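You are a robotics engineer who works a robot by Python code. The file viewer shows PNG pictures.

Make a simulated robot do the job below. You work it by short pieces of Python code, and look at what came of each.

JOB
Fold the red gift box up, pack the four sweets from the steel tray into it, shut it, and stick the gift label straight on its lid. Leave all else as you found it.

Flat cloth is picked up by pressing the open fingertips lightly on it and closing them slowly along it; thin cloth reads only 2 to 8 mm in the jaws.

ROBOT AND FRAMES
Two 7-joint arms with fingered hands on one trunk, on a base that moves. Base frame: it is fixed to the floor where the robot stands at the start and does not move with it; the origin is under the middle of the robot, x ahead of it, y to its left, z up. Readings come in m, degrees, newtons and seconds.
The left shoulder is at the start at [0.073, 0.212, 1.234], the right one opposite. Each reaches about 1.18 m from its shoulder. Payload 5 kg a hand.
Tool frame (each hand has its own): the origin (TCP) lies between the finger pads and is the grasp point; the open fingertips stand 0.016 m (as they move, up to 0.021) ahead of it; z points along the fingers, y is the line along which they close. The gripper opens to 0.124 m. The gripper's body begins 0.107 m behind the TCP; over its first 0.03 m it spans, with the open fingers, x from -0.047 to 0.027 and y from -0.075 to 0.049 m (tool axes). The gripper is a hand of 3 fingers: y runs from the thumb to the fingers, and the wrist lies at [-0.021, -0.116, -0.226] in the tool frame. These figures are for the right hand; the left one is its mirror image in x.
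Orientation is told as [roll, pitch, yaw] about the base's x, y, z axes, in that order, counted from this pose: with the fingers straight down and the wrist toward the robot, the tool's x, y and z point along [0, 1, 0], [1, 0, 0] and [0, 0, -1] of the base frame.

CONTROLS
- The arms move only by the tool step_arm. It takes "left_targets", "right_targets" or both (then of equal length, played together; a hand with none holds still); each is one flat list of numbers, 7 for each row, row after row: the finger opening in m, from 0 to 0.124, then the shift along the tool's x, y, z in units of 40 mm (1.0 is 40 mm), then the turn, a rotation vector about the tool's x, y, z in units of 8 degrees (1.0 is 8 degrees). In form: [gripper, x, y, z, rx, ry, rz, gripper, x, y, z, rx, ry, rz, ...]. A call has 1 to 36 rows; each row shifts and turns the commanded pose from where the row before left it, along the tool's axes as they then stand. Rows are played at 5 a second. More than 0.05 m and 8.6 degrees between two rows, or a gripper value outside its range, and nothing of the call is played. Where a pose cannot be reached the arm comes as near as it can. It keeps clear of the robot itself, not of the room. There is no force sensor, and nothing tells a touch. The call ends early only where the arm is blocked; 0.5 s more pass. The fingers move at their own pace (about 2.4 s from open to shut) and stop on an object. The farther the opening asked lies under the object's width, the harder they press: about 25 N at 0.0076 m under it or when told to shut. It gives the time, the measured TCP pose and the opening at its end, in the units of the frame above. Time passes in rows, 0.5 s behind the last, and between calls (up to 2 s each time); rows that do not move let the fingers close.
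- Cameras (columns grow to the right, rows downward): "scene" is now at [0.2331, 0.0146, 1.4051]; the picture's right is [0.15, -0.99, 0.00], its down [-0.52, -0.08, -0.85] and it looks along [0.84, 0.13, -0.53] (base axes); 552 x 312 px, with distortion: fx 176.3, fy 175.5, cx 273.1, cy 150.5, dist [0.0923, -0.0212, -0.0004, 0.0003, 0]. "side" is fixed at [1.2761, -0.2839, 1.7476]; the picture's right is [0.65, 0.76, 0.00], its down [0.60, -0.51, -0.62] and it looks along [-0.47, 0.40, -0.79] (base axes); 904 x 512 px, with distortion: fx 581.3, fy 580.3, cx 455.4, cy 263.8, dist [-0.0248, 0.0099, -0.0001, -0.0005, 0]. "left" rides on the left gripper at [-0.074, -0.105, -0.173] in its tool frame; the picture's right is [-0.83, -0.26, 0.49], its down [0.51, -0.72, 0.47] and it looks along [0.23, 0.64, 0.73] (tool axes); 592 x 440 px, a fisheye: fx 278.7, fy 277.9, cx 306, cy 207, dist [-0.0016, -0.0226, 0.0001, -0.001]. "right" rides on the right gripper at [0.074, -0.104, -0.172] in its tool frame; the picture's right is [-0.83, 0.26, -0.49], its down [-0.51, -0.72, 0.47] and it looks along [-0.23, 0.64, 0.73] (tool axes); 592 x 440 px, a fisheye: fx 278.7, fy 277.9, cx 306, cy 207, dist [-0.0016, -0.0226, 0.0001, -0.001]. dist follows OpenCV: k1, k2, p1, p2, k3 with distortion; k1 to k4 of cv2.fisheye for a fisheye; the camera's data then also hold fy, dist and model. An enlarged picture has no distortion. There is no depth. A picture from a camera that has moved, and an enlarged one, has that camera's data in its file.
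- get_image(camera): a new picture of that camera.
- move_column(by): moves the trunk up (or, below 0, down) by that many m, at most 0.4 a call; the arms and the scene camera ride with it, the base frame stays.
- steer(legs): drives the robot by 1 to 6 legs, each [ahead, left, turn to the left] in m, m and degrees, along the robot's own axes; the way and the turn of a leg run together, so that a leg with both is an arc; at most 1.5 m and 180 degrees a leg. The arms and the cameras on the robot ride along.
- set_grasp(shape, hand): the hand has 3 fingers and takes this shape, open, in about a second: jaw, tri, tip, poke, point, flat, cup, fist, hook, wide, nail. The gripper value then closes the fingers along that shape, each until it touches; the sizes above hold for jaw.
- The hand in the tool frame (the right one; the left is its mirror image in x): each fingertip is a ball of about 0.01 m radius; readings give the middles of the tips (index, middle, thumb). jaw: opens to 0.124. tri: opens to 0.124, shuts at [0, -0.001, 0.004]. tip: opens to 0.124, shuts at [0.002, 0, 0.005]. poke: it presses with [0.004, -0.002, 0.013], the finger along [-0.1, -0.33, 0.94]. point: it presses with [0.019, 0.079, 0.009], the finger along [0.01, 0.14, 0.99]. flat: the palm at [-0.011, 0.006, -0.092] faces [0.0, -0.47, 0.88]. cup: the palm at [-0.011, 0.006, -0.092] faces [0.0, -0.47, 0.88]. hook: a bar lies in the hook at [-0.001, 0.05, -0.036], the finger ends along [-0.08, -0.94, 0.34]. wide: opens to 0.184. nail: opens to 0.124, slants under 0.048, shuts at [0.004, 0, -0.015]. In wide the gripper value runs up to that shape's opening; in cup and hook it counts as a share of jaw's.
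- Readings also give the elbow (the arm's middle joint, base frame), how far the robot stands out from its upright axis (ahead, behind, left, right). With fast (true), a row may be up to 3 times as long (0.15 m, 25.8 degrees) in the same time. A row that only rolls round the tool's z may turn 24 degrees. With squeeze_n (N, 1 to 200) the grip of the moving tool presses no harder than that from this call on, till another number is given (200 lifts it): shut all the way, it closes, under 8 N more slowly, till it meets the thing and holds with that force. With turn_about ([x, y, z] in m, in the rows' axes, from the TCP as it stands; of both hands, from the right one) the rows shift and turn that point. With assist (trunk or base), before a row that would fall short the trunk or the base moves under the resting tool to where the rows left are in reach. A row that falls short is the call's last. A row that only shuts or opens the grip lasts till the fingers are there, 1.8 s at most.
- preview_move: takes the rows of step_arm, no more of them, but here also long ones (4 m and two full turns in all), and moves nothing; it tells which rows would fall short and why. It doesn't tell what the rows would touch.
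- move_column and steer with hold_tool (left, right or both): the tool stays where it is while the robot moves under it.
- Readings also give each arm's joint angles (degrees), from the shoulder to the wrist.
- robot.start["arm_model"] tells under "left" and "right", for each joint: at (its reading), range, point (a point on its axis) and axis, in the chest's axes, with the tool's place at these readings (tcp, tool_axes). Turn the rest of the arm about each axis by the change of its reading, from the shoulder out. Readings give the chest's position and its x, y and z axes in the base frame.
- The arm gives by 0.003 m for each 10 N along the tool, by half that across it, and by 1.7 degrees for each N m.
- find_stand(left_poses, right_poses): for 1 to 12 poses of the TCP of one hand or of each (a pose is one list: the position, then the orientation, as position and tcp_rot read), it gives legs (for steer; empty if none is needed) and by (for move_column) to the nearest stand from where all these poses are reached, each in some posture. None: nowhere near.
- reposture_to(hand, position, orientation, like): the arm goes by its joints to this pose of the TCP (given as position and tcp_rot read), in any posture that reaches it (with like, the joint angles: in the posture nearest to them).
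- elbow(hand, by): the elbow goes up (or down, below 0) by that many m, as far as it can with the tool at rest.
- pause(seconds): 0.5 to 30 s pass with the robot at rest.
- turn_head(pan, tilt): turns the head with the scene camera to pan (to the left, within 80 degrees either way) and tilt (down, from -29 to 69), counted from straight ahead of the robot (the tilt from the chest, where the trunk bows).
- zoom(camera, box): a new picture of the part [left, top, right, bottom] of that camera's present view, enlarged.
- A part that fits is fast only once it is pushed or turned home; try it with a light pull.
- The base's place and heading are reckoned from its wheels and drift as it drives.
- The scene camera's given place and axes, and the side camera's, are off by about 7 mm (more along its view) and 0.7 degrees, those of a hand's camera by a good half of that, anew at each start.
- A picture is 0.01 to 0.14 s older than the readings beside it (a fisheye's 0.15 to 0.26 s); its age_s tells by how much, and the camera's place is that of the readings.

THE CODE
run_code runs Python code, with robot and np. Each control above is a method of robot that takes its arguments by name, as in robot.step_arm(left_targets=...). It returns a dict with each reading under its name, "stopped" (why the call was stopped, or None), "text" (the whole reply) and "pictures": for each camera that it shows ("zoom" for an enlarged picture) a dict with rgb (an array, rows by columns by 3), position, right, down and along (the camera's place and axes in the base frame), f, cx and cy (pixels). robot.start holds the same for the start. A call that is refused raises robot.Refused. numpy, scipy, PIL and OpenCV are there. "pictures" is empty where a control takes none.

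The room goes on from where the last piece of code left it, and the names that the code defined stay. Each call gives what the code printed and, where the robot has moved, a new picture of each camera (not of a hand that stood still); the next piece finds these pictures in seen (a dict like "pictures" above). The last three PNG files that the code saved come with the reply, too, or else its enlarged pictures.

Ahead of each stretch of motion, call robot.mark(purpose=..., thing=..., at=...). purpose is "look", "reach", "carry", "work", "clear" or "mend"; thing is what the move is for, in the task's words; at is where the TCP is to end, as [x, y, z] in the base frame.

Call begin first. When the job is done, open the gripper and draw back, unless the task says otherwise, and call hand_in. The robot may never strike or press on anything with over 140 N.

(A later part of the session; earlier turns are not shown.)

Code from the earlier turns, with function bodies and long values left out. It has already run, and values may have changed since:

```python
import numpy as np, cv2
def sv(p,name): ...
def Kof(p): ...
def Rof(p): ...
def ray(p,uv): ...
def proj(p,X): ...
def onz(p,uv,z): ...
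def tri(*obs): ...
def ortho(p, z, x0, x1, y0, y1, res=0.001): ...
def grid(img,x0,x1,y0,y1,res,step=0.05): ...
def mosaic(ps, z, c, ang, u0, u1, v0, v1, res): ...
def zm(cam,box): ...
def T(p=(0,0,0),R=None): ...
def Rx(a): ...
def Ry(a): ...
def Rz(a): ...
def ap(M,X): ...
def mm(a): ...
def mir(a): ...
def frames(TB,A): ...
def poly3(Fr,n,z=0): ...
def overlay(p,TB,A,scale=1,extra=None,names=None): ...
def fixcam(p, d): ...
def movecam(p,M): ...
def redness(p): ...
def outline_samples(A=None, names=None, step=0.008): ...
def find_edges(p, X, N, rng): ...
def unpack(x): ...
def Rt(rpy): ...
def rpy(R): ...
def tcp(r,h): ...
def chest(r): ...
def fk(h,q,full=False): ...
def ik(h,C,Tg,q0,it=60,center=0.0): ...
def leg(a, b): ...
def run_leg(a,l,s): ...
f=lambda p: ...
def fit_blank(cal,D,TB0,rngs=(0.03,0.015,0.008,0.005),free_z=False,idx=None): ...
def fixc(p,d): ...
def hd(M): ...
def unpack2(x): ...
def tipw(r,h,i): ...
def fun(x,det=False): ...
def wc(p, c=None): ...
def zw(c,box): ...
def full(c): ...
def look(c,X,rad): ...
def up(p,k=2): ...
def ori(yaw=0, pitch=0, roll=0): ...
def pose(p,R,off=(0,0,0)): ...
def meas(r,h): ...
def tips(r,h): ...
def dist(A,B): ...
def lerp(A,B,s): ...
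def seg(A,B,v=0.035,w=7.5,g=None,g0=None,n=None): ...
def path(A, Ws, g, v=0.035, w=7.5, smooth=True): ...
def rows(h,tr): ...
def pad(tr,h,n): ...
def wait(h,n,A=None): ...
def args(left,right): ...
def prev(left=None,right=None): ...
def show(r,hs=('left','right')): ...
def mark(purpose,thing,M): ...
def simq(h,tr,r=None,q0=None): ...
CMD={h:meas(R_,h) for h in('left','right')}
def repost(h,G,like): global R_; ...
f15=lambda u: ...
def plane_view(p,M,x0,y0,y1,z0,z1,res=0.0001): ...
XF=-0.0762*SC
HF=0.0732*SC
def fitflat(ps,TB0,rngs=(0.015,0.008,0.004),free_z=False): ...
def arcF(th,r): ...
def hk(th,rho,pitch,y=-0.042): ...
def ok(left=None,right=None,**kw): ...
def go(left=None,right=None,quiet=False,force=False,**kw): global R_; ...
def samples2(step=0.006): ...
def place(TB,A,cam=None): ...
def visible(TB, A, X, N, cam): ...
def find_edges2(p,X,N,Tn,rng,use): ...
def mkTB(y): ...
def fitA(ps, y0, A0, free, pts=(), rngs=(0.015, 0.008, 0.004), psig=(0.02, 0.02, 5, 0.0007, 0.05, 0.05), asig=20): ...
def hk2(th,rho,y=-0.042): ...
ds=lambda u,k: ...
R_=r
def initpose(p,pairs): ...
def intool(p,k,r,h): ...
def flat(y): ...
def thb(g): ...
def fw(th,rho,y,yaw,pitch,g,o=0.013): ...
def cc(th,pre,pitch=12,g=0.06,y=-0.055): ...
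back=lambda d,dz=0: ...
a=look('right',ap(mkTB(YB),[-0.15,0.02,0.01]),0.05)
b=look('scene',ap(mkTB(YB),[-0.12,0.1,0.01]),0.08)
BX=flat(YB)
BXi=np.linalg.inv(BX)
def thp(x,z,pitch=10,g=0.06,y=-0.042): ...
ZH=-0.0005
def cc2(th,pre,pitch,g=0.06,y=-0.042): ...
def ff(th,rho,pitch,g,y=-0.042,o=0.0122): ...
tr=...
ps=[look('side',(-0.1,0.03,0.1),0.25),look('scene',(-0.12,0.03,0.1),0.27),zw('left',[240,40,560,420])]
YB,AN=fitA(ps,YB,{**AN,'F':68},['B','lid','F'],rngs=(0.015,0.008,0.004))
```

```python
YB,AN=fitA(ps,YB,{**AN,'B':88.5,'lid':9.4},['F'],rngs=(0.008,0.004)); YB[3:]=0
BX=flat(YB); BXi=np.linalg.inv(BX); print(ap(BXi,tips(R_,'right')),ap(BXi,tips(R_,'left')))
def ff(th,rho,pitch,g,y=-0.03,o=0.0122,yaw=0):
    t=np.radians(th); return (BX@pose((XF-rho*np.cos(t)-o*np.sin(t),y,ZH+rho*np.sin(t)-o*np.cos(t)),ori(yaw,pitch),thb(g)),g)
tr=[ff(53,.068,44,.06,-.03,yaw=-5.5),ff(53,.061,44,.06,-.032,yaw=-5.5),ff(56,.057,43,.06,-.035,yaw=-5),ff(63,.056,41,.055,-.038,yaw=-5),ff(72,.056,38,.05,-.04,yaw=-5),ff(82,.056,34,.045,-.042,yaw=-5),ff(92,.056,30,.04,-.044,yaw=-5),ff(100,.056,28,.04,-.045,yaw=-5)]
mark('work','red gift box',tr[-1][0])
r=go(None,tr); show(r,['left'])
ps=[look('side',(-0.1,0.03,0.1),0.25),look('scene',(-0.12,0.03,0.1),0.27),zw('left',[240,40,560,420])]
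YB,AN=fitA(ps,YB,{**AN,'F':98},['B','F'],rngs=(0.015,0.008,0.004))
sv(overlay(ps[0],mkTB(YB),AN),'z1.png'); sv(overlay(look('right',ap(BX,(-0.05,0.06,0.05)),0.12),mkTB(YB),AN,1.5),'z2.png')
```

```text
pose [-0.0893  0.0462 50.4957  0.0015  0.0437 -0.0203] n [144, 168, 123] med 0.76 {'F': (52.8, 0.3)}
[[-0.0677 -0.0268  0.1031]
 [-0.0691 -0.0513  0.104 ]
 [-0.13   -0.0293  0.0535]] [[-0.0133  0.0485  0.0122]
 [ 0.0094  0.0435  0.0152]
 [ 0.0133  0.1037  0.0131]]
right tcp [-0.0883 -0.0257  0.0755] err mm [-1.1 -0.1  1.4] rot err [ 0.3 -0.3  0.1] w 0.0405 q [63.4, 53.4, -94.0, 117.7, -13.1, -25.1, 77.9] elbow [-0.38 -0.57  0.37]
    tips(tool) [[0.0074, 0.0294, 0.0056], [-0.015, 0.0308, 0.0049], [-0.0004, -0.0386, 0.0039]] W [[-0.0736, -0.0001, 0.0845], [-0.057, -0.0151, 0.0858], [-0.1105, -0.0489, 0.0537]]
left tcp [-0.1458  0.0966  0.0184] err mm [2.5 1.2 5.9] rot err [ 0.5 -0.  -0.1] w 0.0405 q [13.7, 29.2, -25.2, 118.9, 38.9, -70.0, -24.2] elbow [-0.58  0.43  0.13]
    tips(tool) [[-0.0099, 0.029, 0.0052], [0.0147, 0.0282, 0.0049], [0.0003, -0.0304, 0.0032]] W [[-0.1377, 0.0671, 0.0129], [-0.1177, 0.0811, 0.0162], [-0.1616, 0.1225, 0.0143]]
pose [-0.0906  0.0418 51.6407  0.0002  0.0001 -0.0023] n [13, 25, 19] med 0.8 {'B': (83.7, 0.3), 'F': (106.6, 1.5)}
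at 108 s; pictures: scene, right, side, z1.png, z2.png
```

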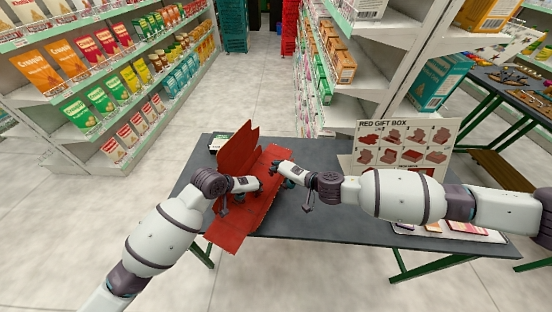

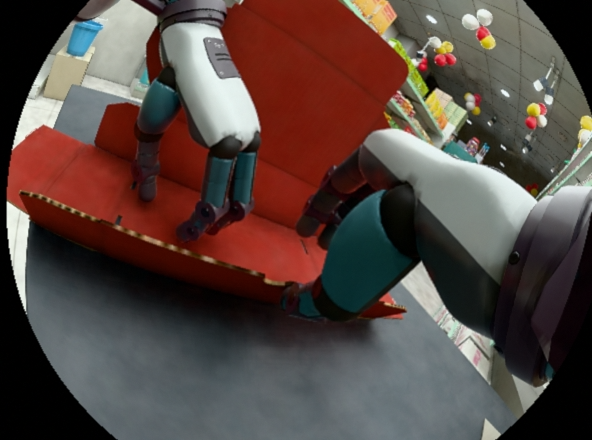

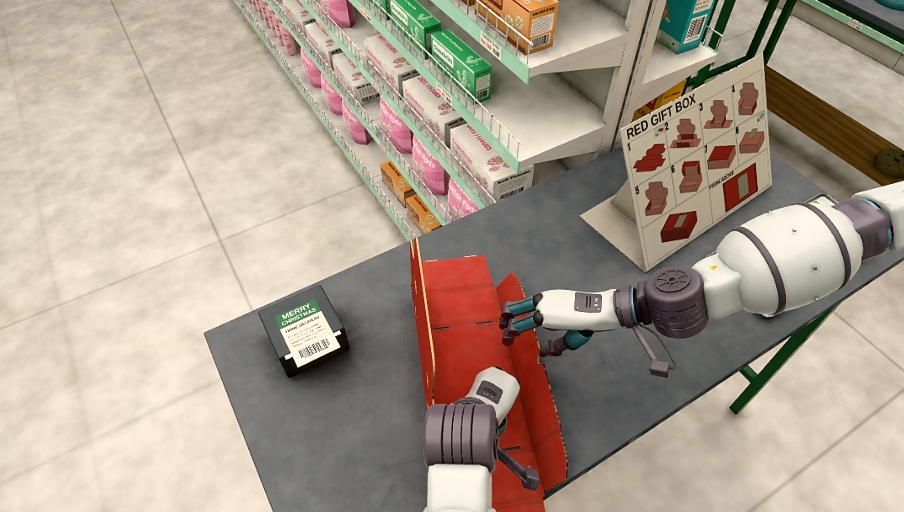

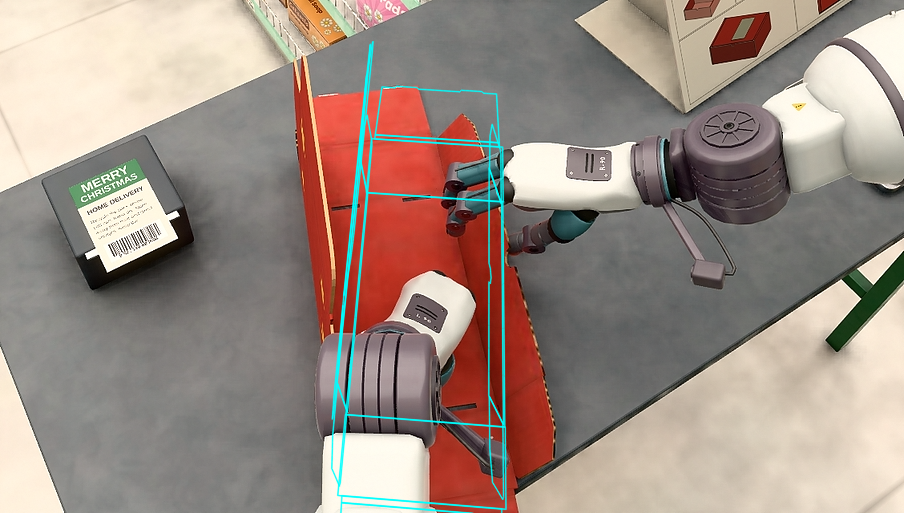

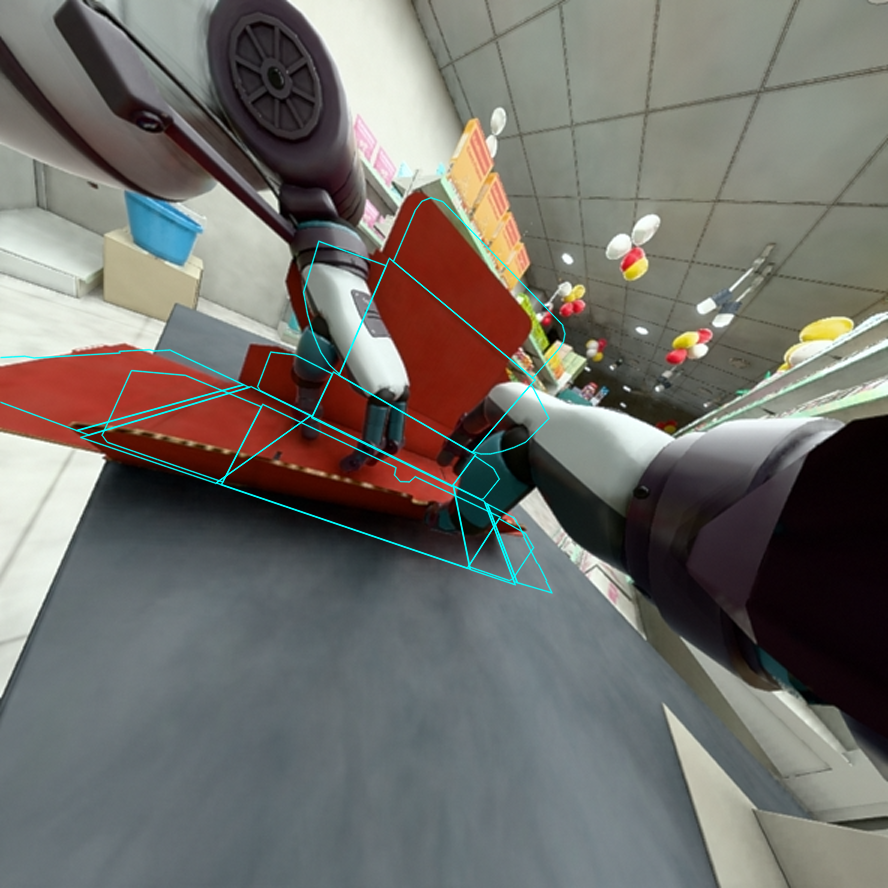

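```python
y=initpose(ps[0],[((-0.0707,-0.284),(415,87)),((0.04,-0.122),(346,207)),((-0.04,0.122),(462,407))]); print(y)
ps=ps+[zw('right',[10,60,400,380])]
YB,AN=fitA(ps,y,{'B':88.5,'lid':9.4,'tuck':3,'F':52},['B','lid','F'],rngs=(0.02,0.012,0.008,0.004),psig=(0.02,0.02,5,0.002,3,3))
Fr=frames(mkTB(YB),AN)
print('thumb in wall frame',ap(np.linalg.inv(Fr['F']),tips(R_,'right')),'left',ap(np.linalg.inv(mkTB(YB)),tips(R_,'left')))
sv(overlay(ps[0],mkTB(YB),AN),'z1.png'); sv(look('side',tips(R_,'right')[2],0.04),'z2.png'); sv(up(look('scene',tips(R_,'right')[2],0.06),2),'z3.png')
```

```text
[-0.0741  0.0687 65.1655  0.      0.      0.    ]
pose [-0.0716  0.0693 64.4256  0.0002  0.2708  0.336 ] n [197, 232, 117, 117] med 0.58 {'B': (83.0, 0.3), 'lid': (9.5, 0.4), 'F': (58.3, 0.3)}
thumb in wall frame [[ 0.0656  0.0277  0.055 ]
 [ 0.0701  0.0492  0.0503]
 [ 0.0704  0.0157 -0.0123]] left [[-0.0305  0.0587  0.0122]
 [-0.0093  0.0467  0.0157]
 [ 0.0091  0.1042  0.0135]]
at 108 s; pictures: z1.png, z2.png, z3.png
```

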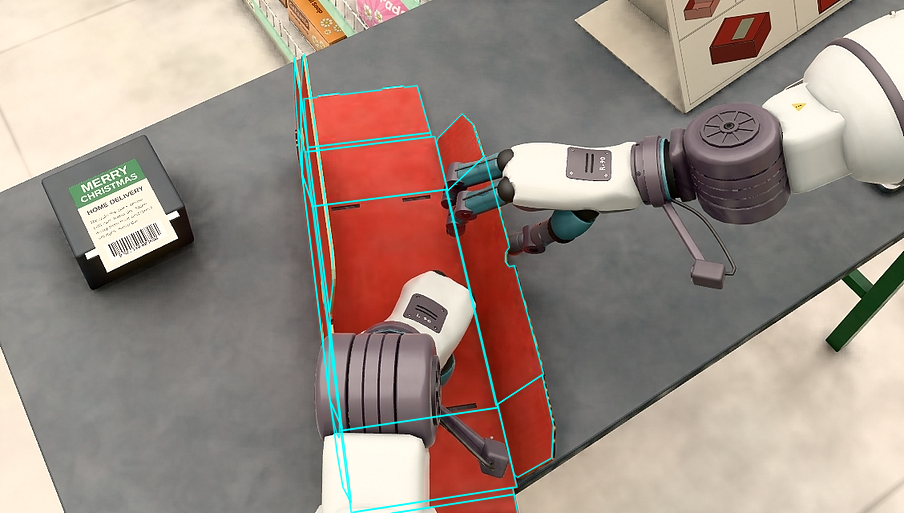

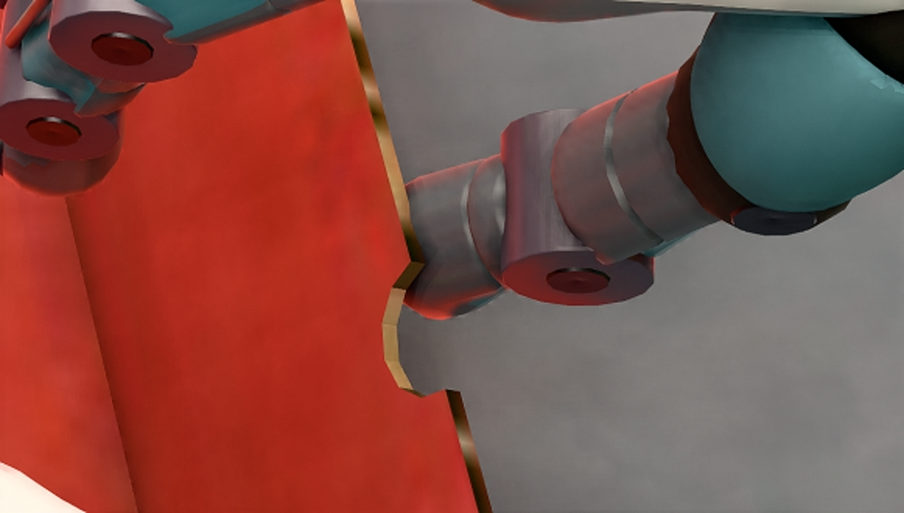

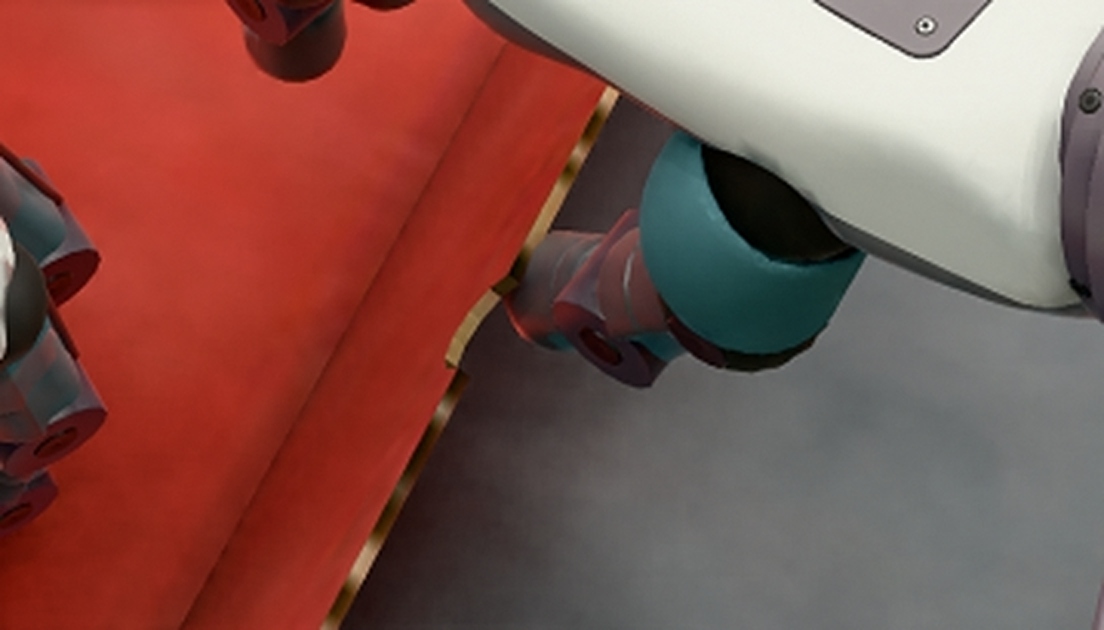

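```python
YB[3:]=0; BX=flat(YB); BXi=np.linalg.inv(BX)
def ff(th,rho,pitch,g,y=-0.085,o=0.0122,yaw=-8):
    t=np.radians(th); return (BX@pose((XF-rho*np.cos(t)-o*np.sin(t),y,ZH+rho*np.sin(t)-o*np.cos(t)),ori(yaw,pitch),thb(g)),g)
H7=BX@pose((0.018,0.018,0.0105),Ry(-7)@ori(-82,-0.5))
tr=[ff(52,.072,31,.055,-.016,yaw=-18),ff(42,.076,35,.06,-.017,yaw=-17),ff(32,.082,39,.06,-.018,yaw=-16),ff(24,.095,42,.06,-.025,yaw=-14),ff(22,.1,43,.06,-.055,yaw=-11),ff(22,.1,44,.06,-.085)]
tl=wait('left',4)+path(CMD['left'],[T((0,0,0.022))@CMD['left'],T((0,0,0.022))@H7,T((0,0,0.011))@H7],0.04,v=0.02,w=7)+[(T((0,0,0.006))@H7,None),(T((0,0,0.003))@H7,None),(H7,None)]
mark('mend','red gift box',H7)
r=go(tl,tr)
ps=[look('side',(-0.08,0.06,0.1),0.25),look('scene',(-0.1,0.06,0.1),0.27),zw('left',[240,40,560,420]),zw('right',[10,60,400,380])]
YB,AN=fitA(ps,YB,{**AN,'F':33,'B':87},['B','F'],rngs=(0.02,0.012,0.008,0.004))
print(ap(np.linalg.inv(mkTB(YB)),tips(R_,'left')))
sv(overlay(ps[0],mkTB(YB),AN),'z1.png'); sv(overlay(ps[3],mkTB(YB),AN,1.5),'z2.png')
```

```text
left tcp [-0.0781  0.0942  0.0168] err mm [2.  0.9 6.3] rot err [-0.2  0.1  0.3] w 0.041 q [14.4, 13.2, -22.2, 114.7, 4.4, -78.5, 6.3] elbow [-0.56  0.31  0.09]
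    tips(tool) [[-0.009, 0.0291, 0.0032], [0.0147, 0.0282, 0.0049], [0.0012, -0.0309, 0.0034]] W [[-0.0529, 0.0774, 0.0127], [-0.0467, 0.1003, 0.0138], [-0.1071, 0.1049, 0.0133]]
right tcp [-0.0561 -0.1013  0.0564] err mm [-0.7  1.1  0.1] rot err [ 0.4 -0.3 -0.2] w 0.0594 q [19.7, 46.7, -37.8, 102.2, -50.3, 20.6, 91.2] elbow [-0.54 -0.55  0.22]
    tips(tool) [[0.0069, 0.0387, 0.005], [-0.0147, 0.04, 0.0045], [0.0003, -0.0415, 0.0043]] W [[-0.0445, -0.0716, 0.0799], [-0.0263, -0.0831, 0.0812], [-0.0711, -0.1233, 0.0242]]
pose [-0.0715  0.0687 64.2986  0.0012  0.015   0.1246] n [227, 210, 153, 139] med 0.57 {'B': (82.8, 0.1), 'F': (36.8, 0.4)}
[[ 0.0159 -0.013   0.0116]
 [ 0.0393 -0.0086  0.0126]
 [ 0.0172  0.0479  0.012 ]]
at 113 s; pictures: scene, right, left, side, z1.png, z2.png
```

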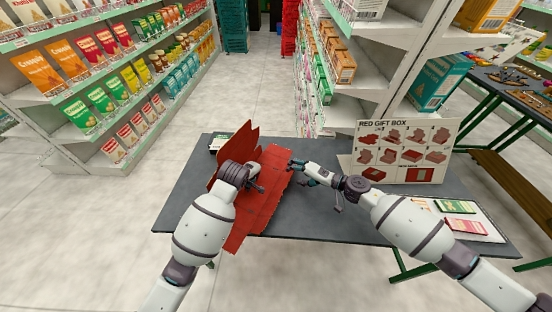

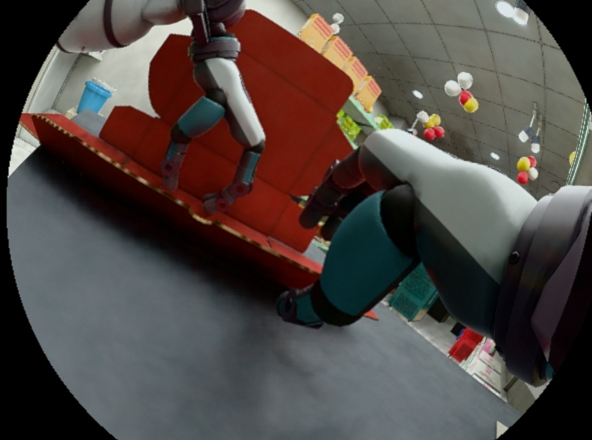

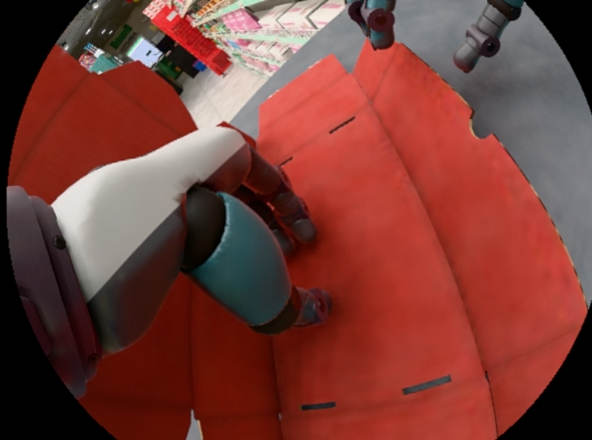

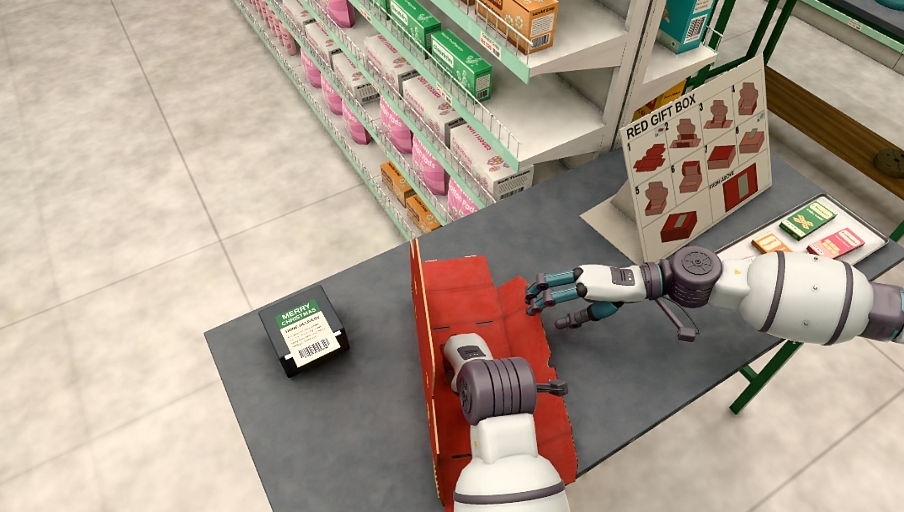

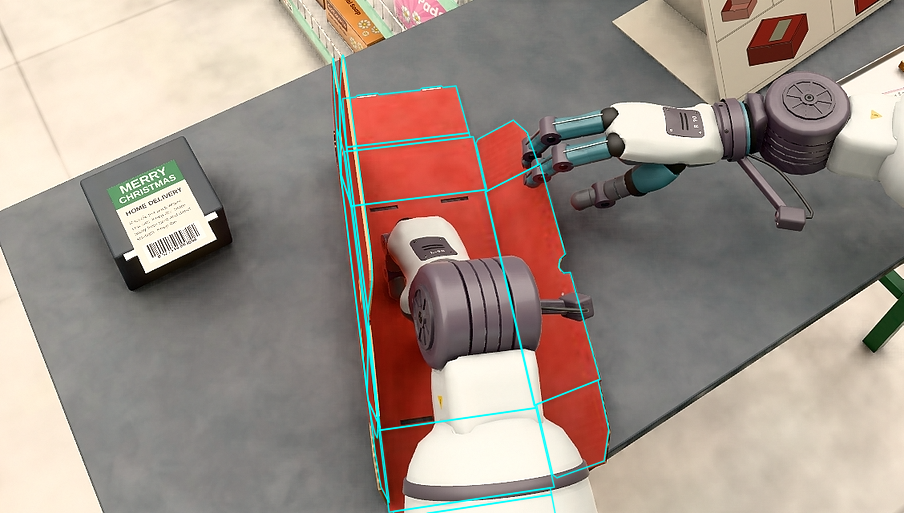

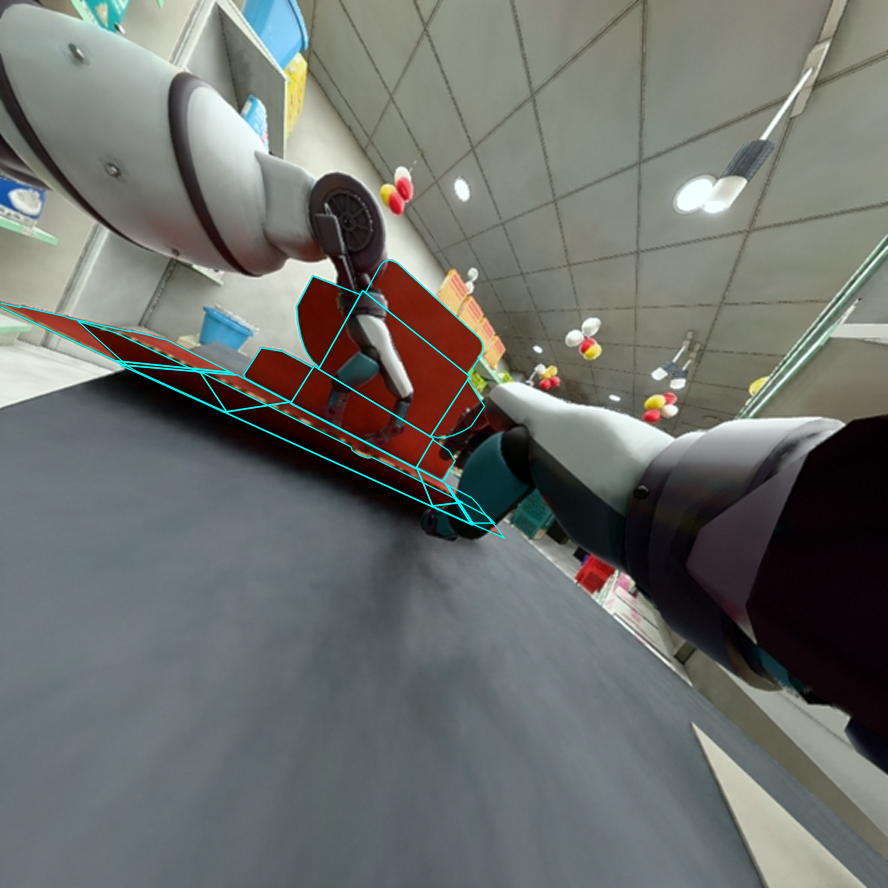

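```python
YB[3:]=0; BX=flat(YB); BXi=np.linalg.inv(BX)
tr=[ff(27,.083,45,.06),ff(32,.07,45,.06),ff(35,.064,45,.06)]+[ff(*a) for a in ((41,.064,45,.06),(49,.0625,44,.06),(58,.061,42,.055),(67,.06,39,.05),(76,.059,36,.045),(85,.058,33,.04),(94,.057,30,.04),(102,.056,28,.04))]
print([np.round(q[4:]) for q,e,el in simq('right',tr)][::3])
mark('work','red gift box',tr[-1][0])
r=go(None,tr); show(r,['left'])
ps=[look('side',(-0.08,0.06,0.1),0.25),look('scene',(-0.1,0.06,0.1),0.27),zw('left',[240,40,560,420]),zw('right',[10,60,400,380])]
YB,AN=fitA(ps,YB,{**AN,'F':97},['B','F'],rngs=(0.02,0.012,0.008,0.004))
Fr=frames(mkTB(YB),AN); print('tips in wall frame',ap(np.linalg.inv(Fr['F']),tips(R_,'right')))
sv(overlay(ps[0],mkTB(YB),AN),'z1.png'); sv(overlay(ps[3],mkTB(YB),AN,1.5),'z2.png')
```

```text
[array([-50.,  19.,  91.]), array([-49.,  16.,  92.]), array([-50.,   5., 103.]), array([-36.,  -6., 104.])]
right tcp [-0.0154 -0.0167  0.0758] err mm [-1.1  0.1  1.7] rot err [ 0.5  0.2 -0.2] w 0.0437 q [82.9, 46.6, -112.5, 103.8, -46.4, -9.6, 120.6] elbow [-0.3  -0.53  0.44]
    tips(tool) [[0.0076, 0.0294, 0.005], [-0.0146, 0.029, 0.0049], [0.0011, -0.0402, 0.0052]] W [[-0.0059, 0.011, 0.0854], [0.0123, -0.0017, 0.0851], [-0.0349, -0.0433, 0.0521]]
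left tcp [-0.0772  0.0964  0.0168] err mm [2.9 3.1 6.3] rot err [-0.  -0.2  0.3] w 0.0392 q [14.3, 13.4, -22.1, 114.8, 4.3, -78.1, 6.3] elbow [-0.56  0.31  0.09]
    tips(tool) [[-0.009, 0.0299, 0.0047], [0.0147, 0.0282, 0.0049], [-0.0004, -0.03, 0.004]] W [[-0.0511, 0.0795, 0.0114], [-0.0457, 0.1025, 0.014], [-0.1058, 0.1054, 0.0124]]
pose [-0.0674  0.0711 65.7808  0.0002  0.0369  0.0855] n [200, 205, 150, 196] med 0.76 {'B': (82.9, 0.1), 'F': (89.6, 0.4)}
tips in wall frame [[ 0.0861  0.0806  0.0469]
 [ 0.0859  0.1024  0.0427]
 [ 0.0533  0.0766 -0.0147]]
at 116 s; pictures: scene, right, side, z1.png, z2.png
```

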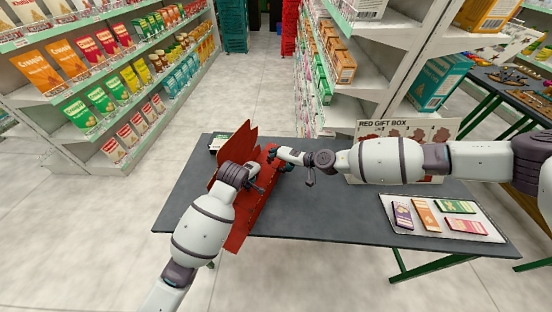

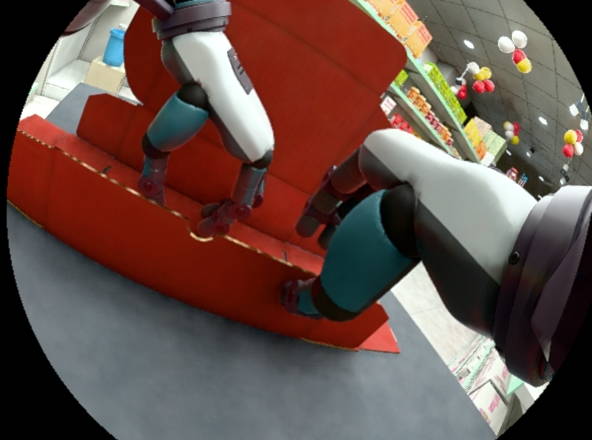

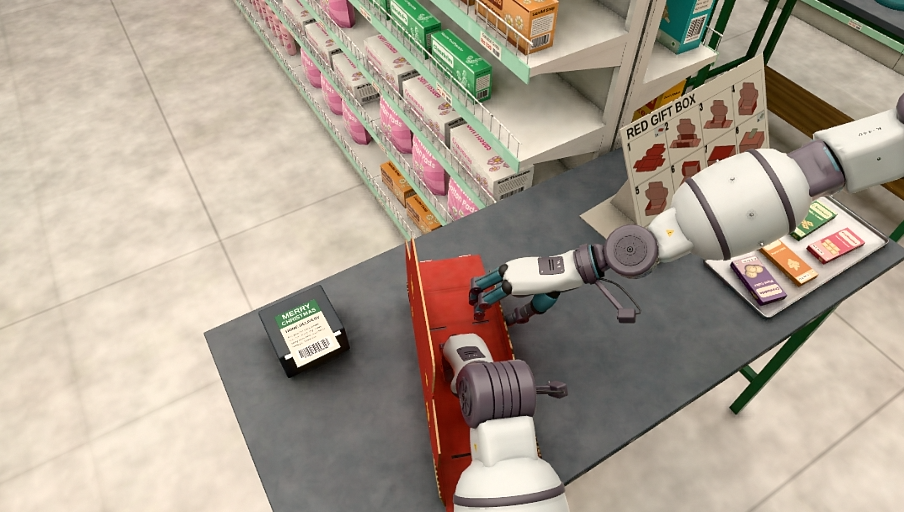

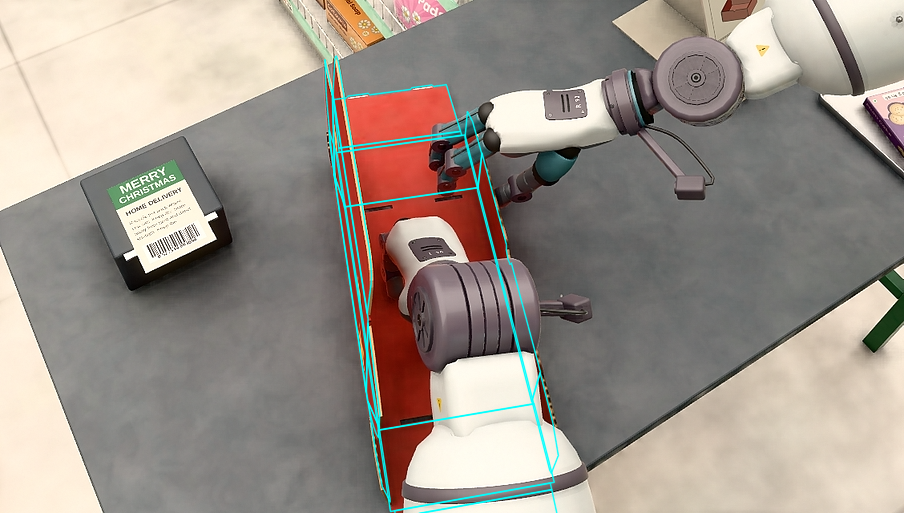

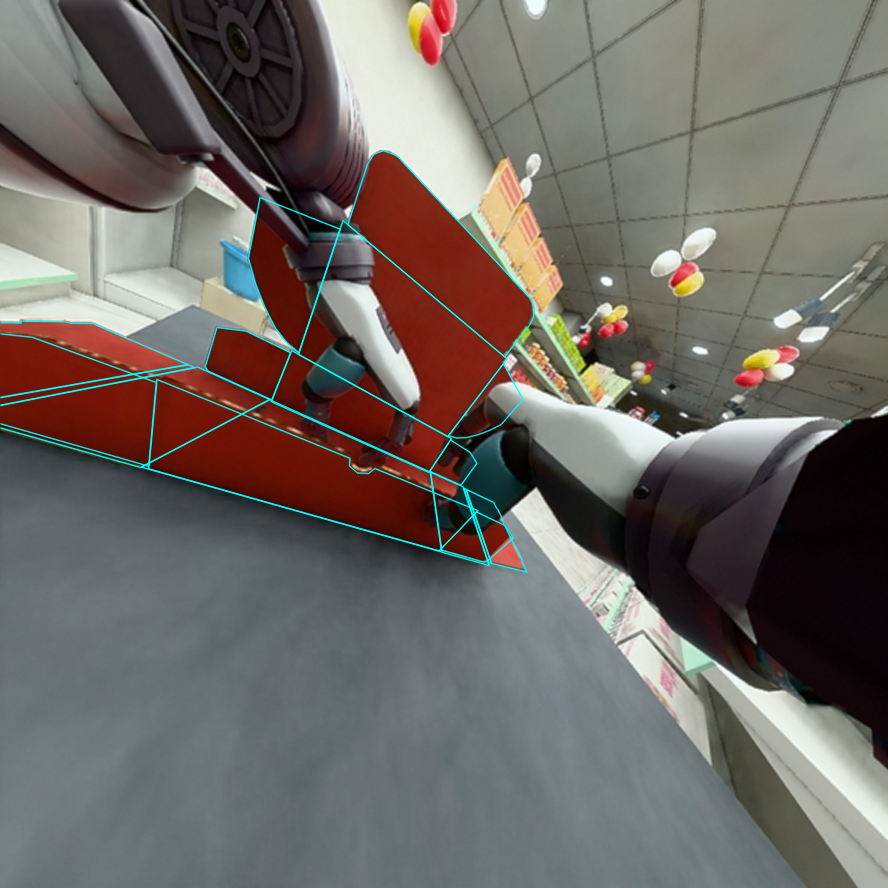

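```python
YB[3:]=0; BX=flat(YB); BXi=np.linalg.inv(BX)
TB_=np.array([0.001,-0.040,0.005])
def f2(th,rho,pitch,g=None,y=-0.077,o=0.0135,yaw=-9.5):
    t=np.radians(th); return (BX@pose((XF-rho*np.cos(t)-o*np.sin(t),y,ZH+rho*np.sin(t)-o*np.cos(t)),ori(yaw,pitch),TB_),g)
tr=[f2(*a) for a in ((98,.052,26),(107,.051,24),(115,.05,22),(123,.049,20),(130,.048,18),(136,.0475,17),(139,.047,17))]
mark('work','red gift box',tr[-1][0])
r=go(None,tr); show(r,['left'])
ps=[look('side',(-0.08,0.06,0.1),0.25),look('scene',(-0.1,0.06,0.1),0.27),zw('left',[240,40,560,420]),zw('right',[10,60,400,380])]
YB,AN=fitA(ps,YB,{**AN,'F':130},['B','F'],rngs=(0.02,0.012,0.008,0.004))
Fr=frames(mkTB(YB),AN); print('tips in wall frame',ap(np.linalg.inv(Fr['F']),tips(R_,'right')))
sv(overlay(ps[0],mkTB(YB),AN),'z1.png'); sv(overlay(look('right',ap(BX,(-0.04,0.06,0.04)),0.1),mkTB(YB),AN,1.5),'z2.png')
```

```text
right tcp [0.0037 0.0207 0.0606] err mm [ 0.3 -2.8  3.6] rot err [ 0.1 -0.1 -0.2] w 0.039 q [100.1, 31.2, -133.5, 99.8, -28.9, -13.4, 121.9] elbow [-0.21 -0.43  0.54]
    tips(tool) [[0.0076, 0.0294, 0.005], [-0.0146, 0.029, 0.0049], [-0.0012, -0.0302, 0.0029]] W [[0.0139, 0.0495, 0.0644], [0.032, 0.0367, 0.0644], [-0.011, -0.0032, 0.0489]]
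left tcp [-0.0764  0.0957  0.0182] err mm [3.8 2.4 7.7] rot err [-0.2 -0.4  0.2] w 0.0394 q [14.3, 13.4, -22.1, 114.8, 4.4, -77.9, 6.2] elbow [-0.56  0.31  0.09]
    tips(tool) [[-0.0078, 0.0287, 0.0053], [0.0147, 0.0282, 0.0049], [0.0012, -0.0307, 0.0037]] W [[-0.051, 0.0803, 0.0124], [-0.0449, 0.1017, 0.0155], [-0.1051, 0.1064, 0.0141]]
pose [-0.0667  0.0728 66.9272  0.0001  0.0048  0.0978] n [190, 180, 133, 185] med 0.75 {'B': (82.9, 0.1), 'F': (132.6, 1.2)}
tips in wall frame [[ 0.1074  0.0832  0.0186]
 [ 0.1043  0.1049  0.0152]
 [ 0.0566  0.081  -0.0137]]
at 118 s; pictures: scene, right, side, z1.png, z2.png
```

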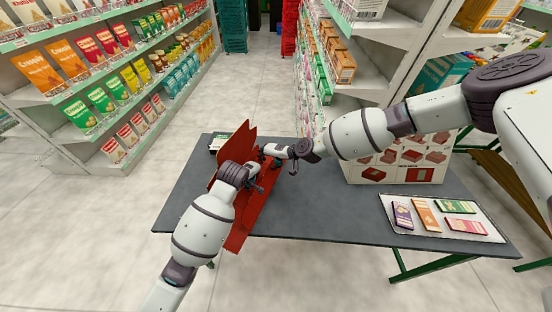

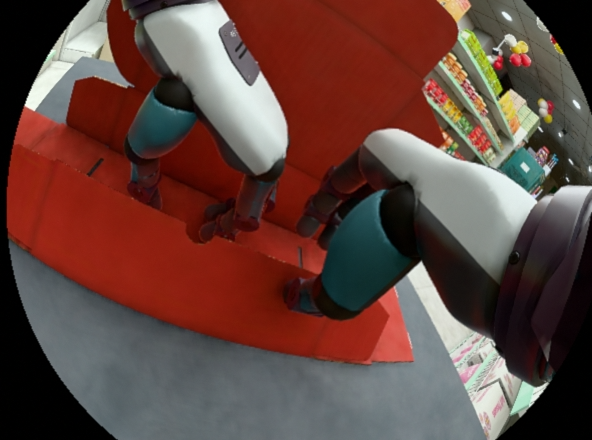

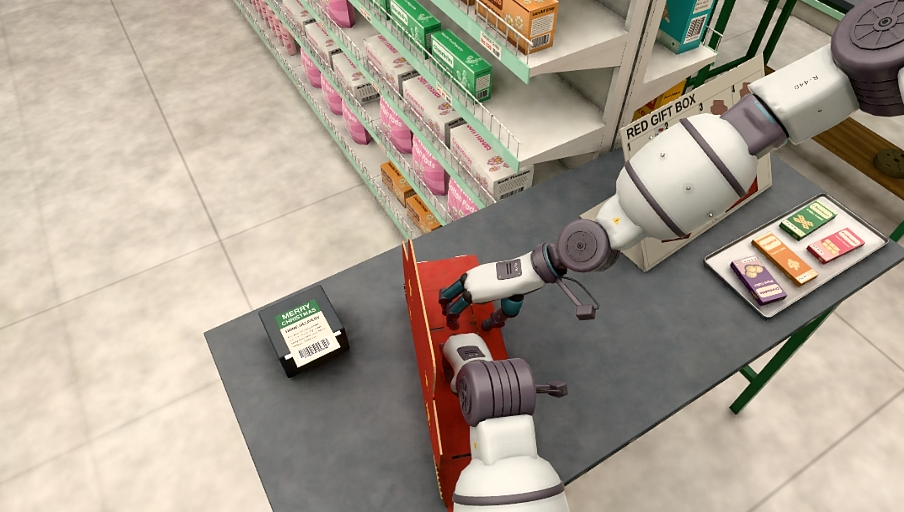

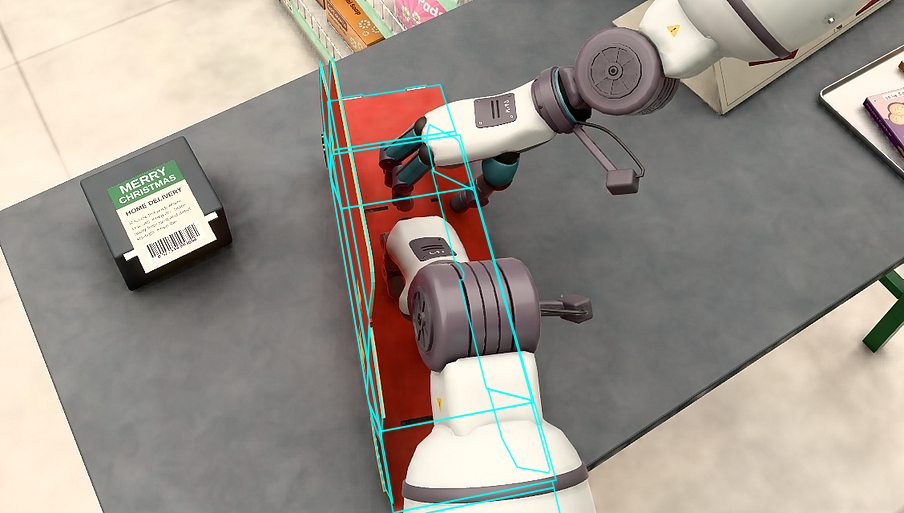

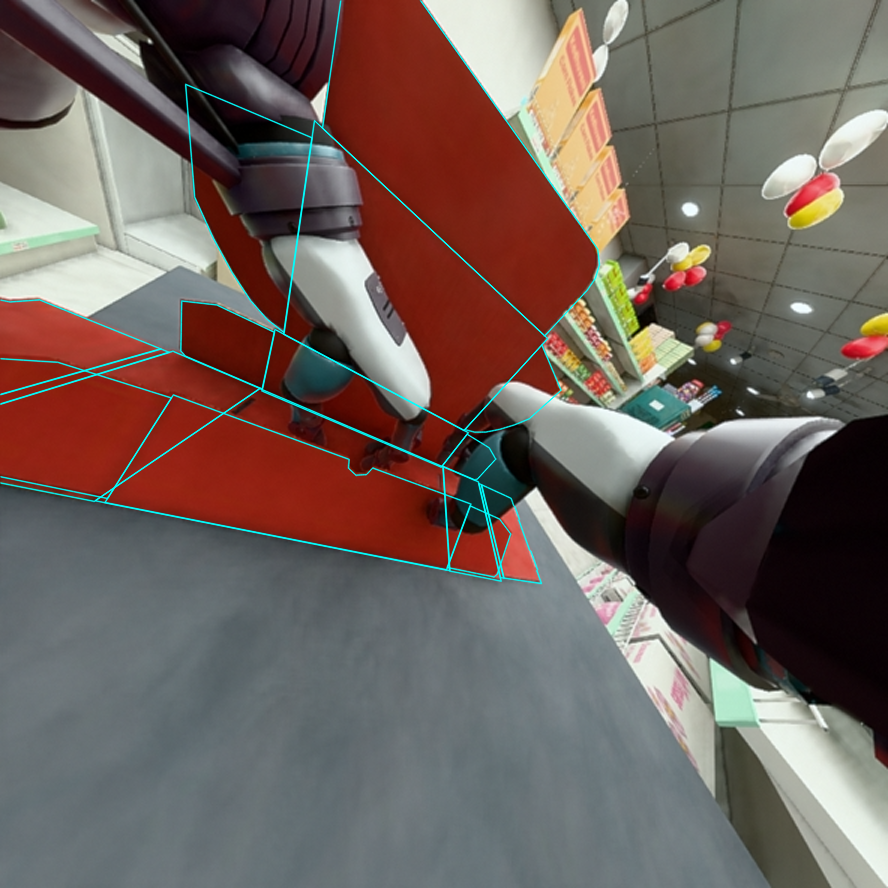

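```python
YB[3:]=0; BX=flat(YB); BXi=np.linalg.inv(BX); TB_=np.array([0,-0.0304,0.003])
tr=[f2(*a,y=-0.08,yaw=w_) for a,w_ in (((126,.057,15),-9),((114,.057,12),-7),((102,.056,9),-5),((90,.055,6),-3),((79,.054,3),-1),((72,.053,0),0))]
mark('reach','red gift box',tr[-1][0])
r=go(None,tr)
ps=[look('side',(-0.08,0.06,0.1),0.25),look('scene',(-0.1,0.06,0.1),0.27),zw('left',[240,40,560,420]),zw('right',[10,60,400,380])]
YB,AN=fitA(ps,YB,{**AN,'F':92},['B','F','lid'],rngs=(0.02,0.012,0.008,0.004))
Fr=frames(mkTB(YB),AN); print('tips in wall frame',ap(np.linalg.inv(Fr['F']),tips(R_,'right')))
sv(overlay(ps[0],mkTB(YB),AN),'z1.png'); sv(overlay(look('right',ap(BX,(-0.04,0.06,0.04)),0.1),mkTB(YB),AN,1.5),'z2.png')
```

```text
right tcp [-0.0224 -0.0283  0.0476] err mm [ 0.5  0.2 -1.2] rot err [ 0.2 -0.1 -0.1] w 0.0377 q [110.9, 23.1, -147.1, 98.2, -23.6, 0.7, 121.2] elbow [-0.19 -0.38  0.62]
    tips(tool) [[0.0076, 0.0294, 0.005], [-0.0146, 0.029, 0.0049], [0.0009, -0.0303, 0.0033]] W [[-0.0178, 0.0018, 0.0427], [0.0024, -0.0074, 0.0428], [-0.0352, -0.0558, 0.0442]]
pose [-0.0664  0.0733 67.0026 -0.0004  0.007   0.0184] n [203, 201, 112, 199] med 0.7 {'B': (83.6, 0.2), 'F': (86.1, 0.3), 'lid': (8.8, 0.3)}
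tips in wall frame [[ 0.0421  0.0726  0.0321]
 [ 0.0422  0.0948  0.0316]
 [ 0.0477  0.0791 -0.0274]]
at 121 s; pictures: scene, right, side, z1.png, z2.png
```

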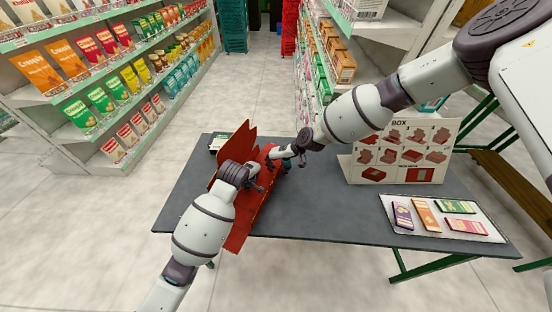

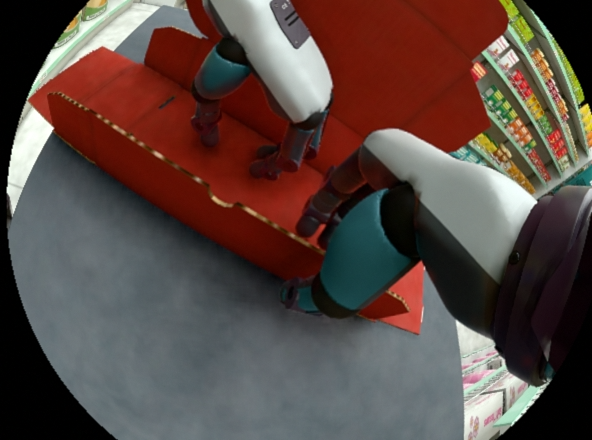

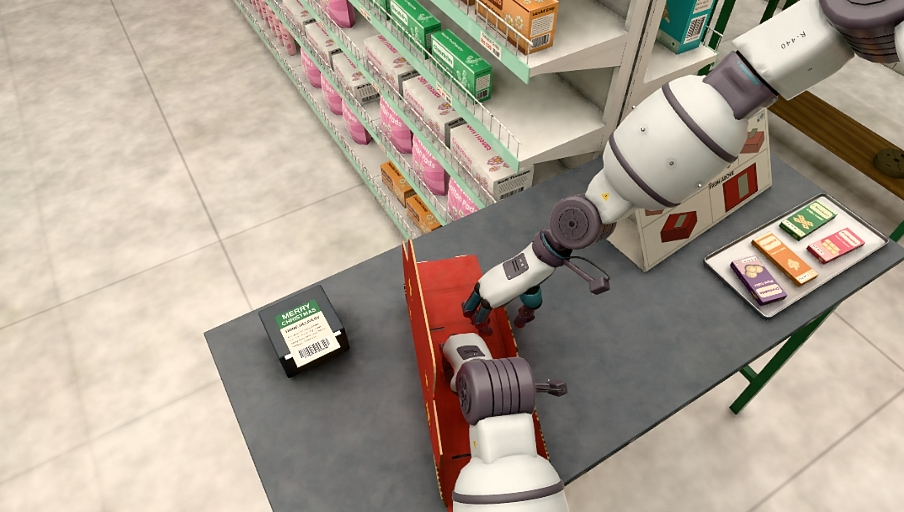

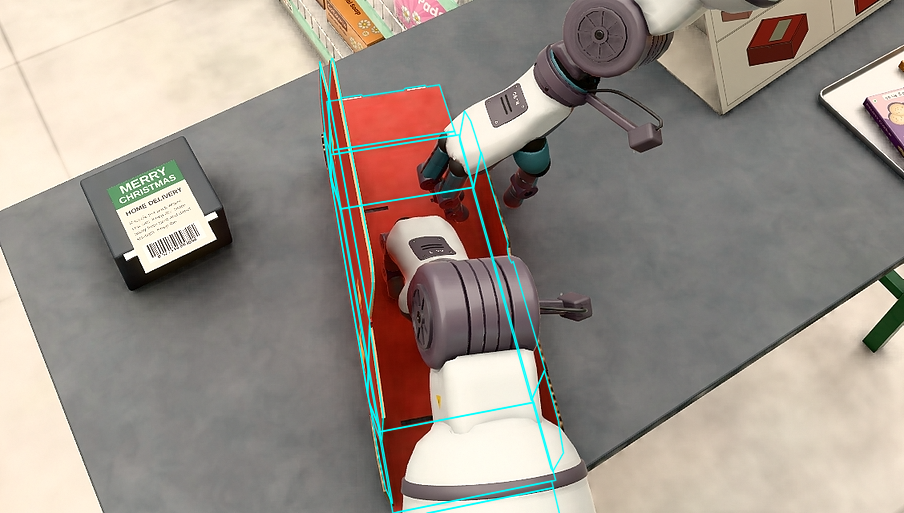

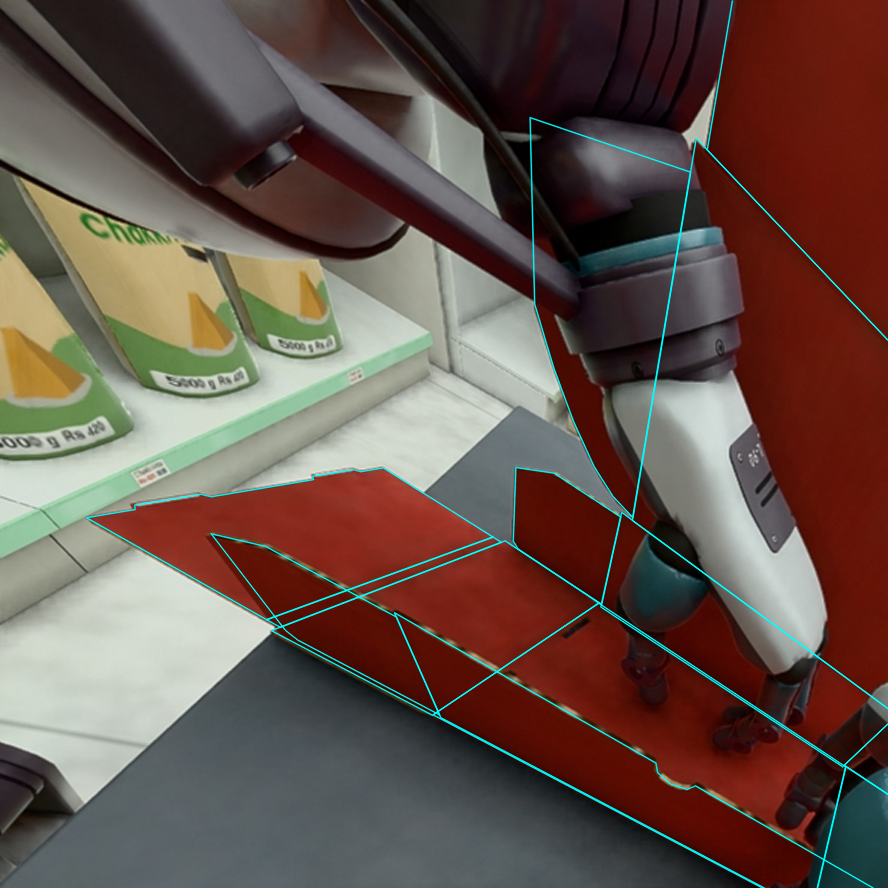

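```python
YB[3:]=0; BX=flat(YB); BXi=np.linalg.inv(BX)
PIN=BX@pose((XF-0.0012,-0.025,0.048),ori(0,0))
mark('reach','red gift box',PIN)
r=robot.elbow(hand='right',by=-0.24); R_=r; show(r,['right']); print([l for l in r['text'].split('\n') if l.split(':')[0] not in robot.start])
```

```text
right tcp [-0.0225 -0.0273  0.0483] err mm [ 0.4  1.2 -0.5] rot err [ 0.2 -0.1 -0.2] w 0.0377 q [109.8, 23.9, -145.8, 97.9, -60.7, 1.6, 157.4] elbow [-0.19 -0.38  0.62]
    tips(tool) [[0.0076, 0.0294, 0.005], [-0.0146, 0.029, 0.0049], [0.0009, -0.0303, 0.0033]] W [[-0.0179, 0.0027, 0.0434], [0.0024, -0.0064, 0.0435], [-0.0353, -0.0547, 0.0449]]
['right hand out of reach, approached as far as the arm can: row 1']
at 122 s; pictures: scene, side
```

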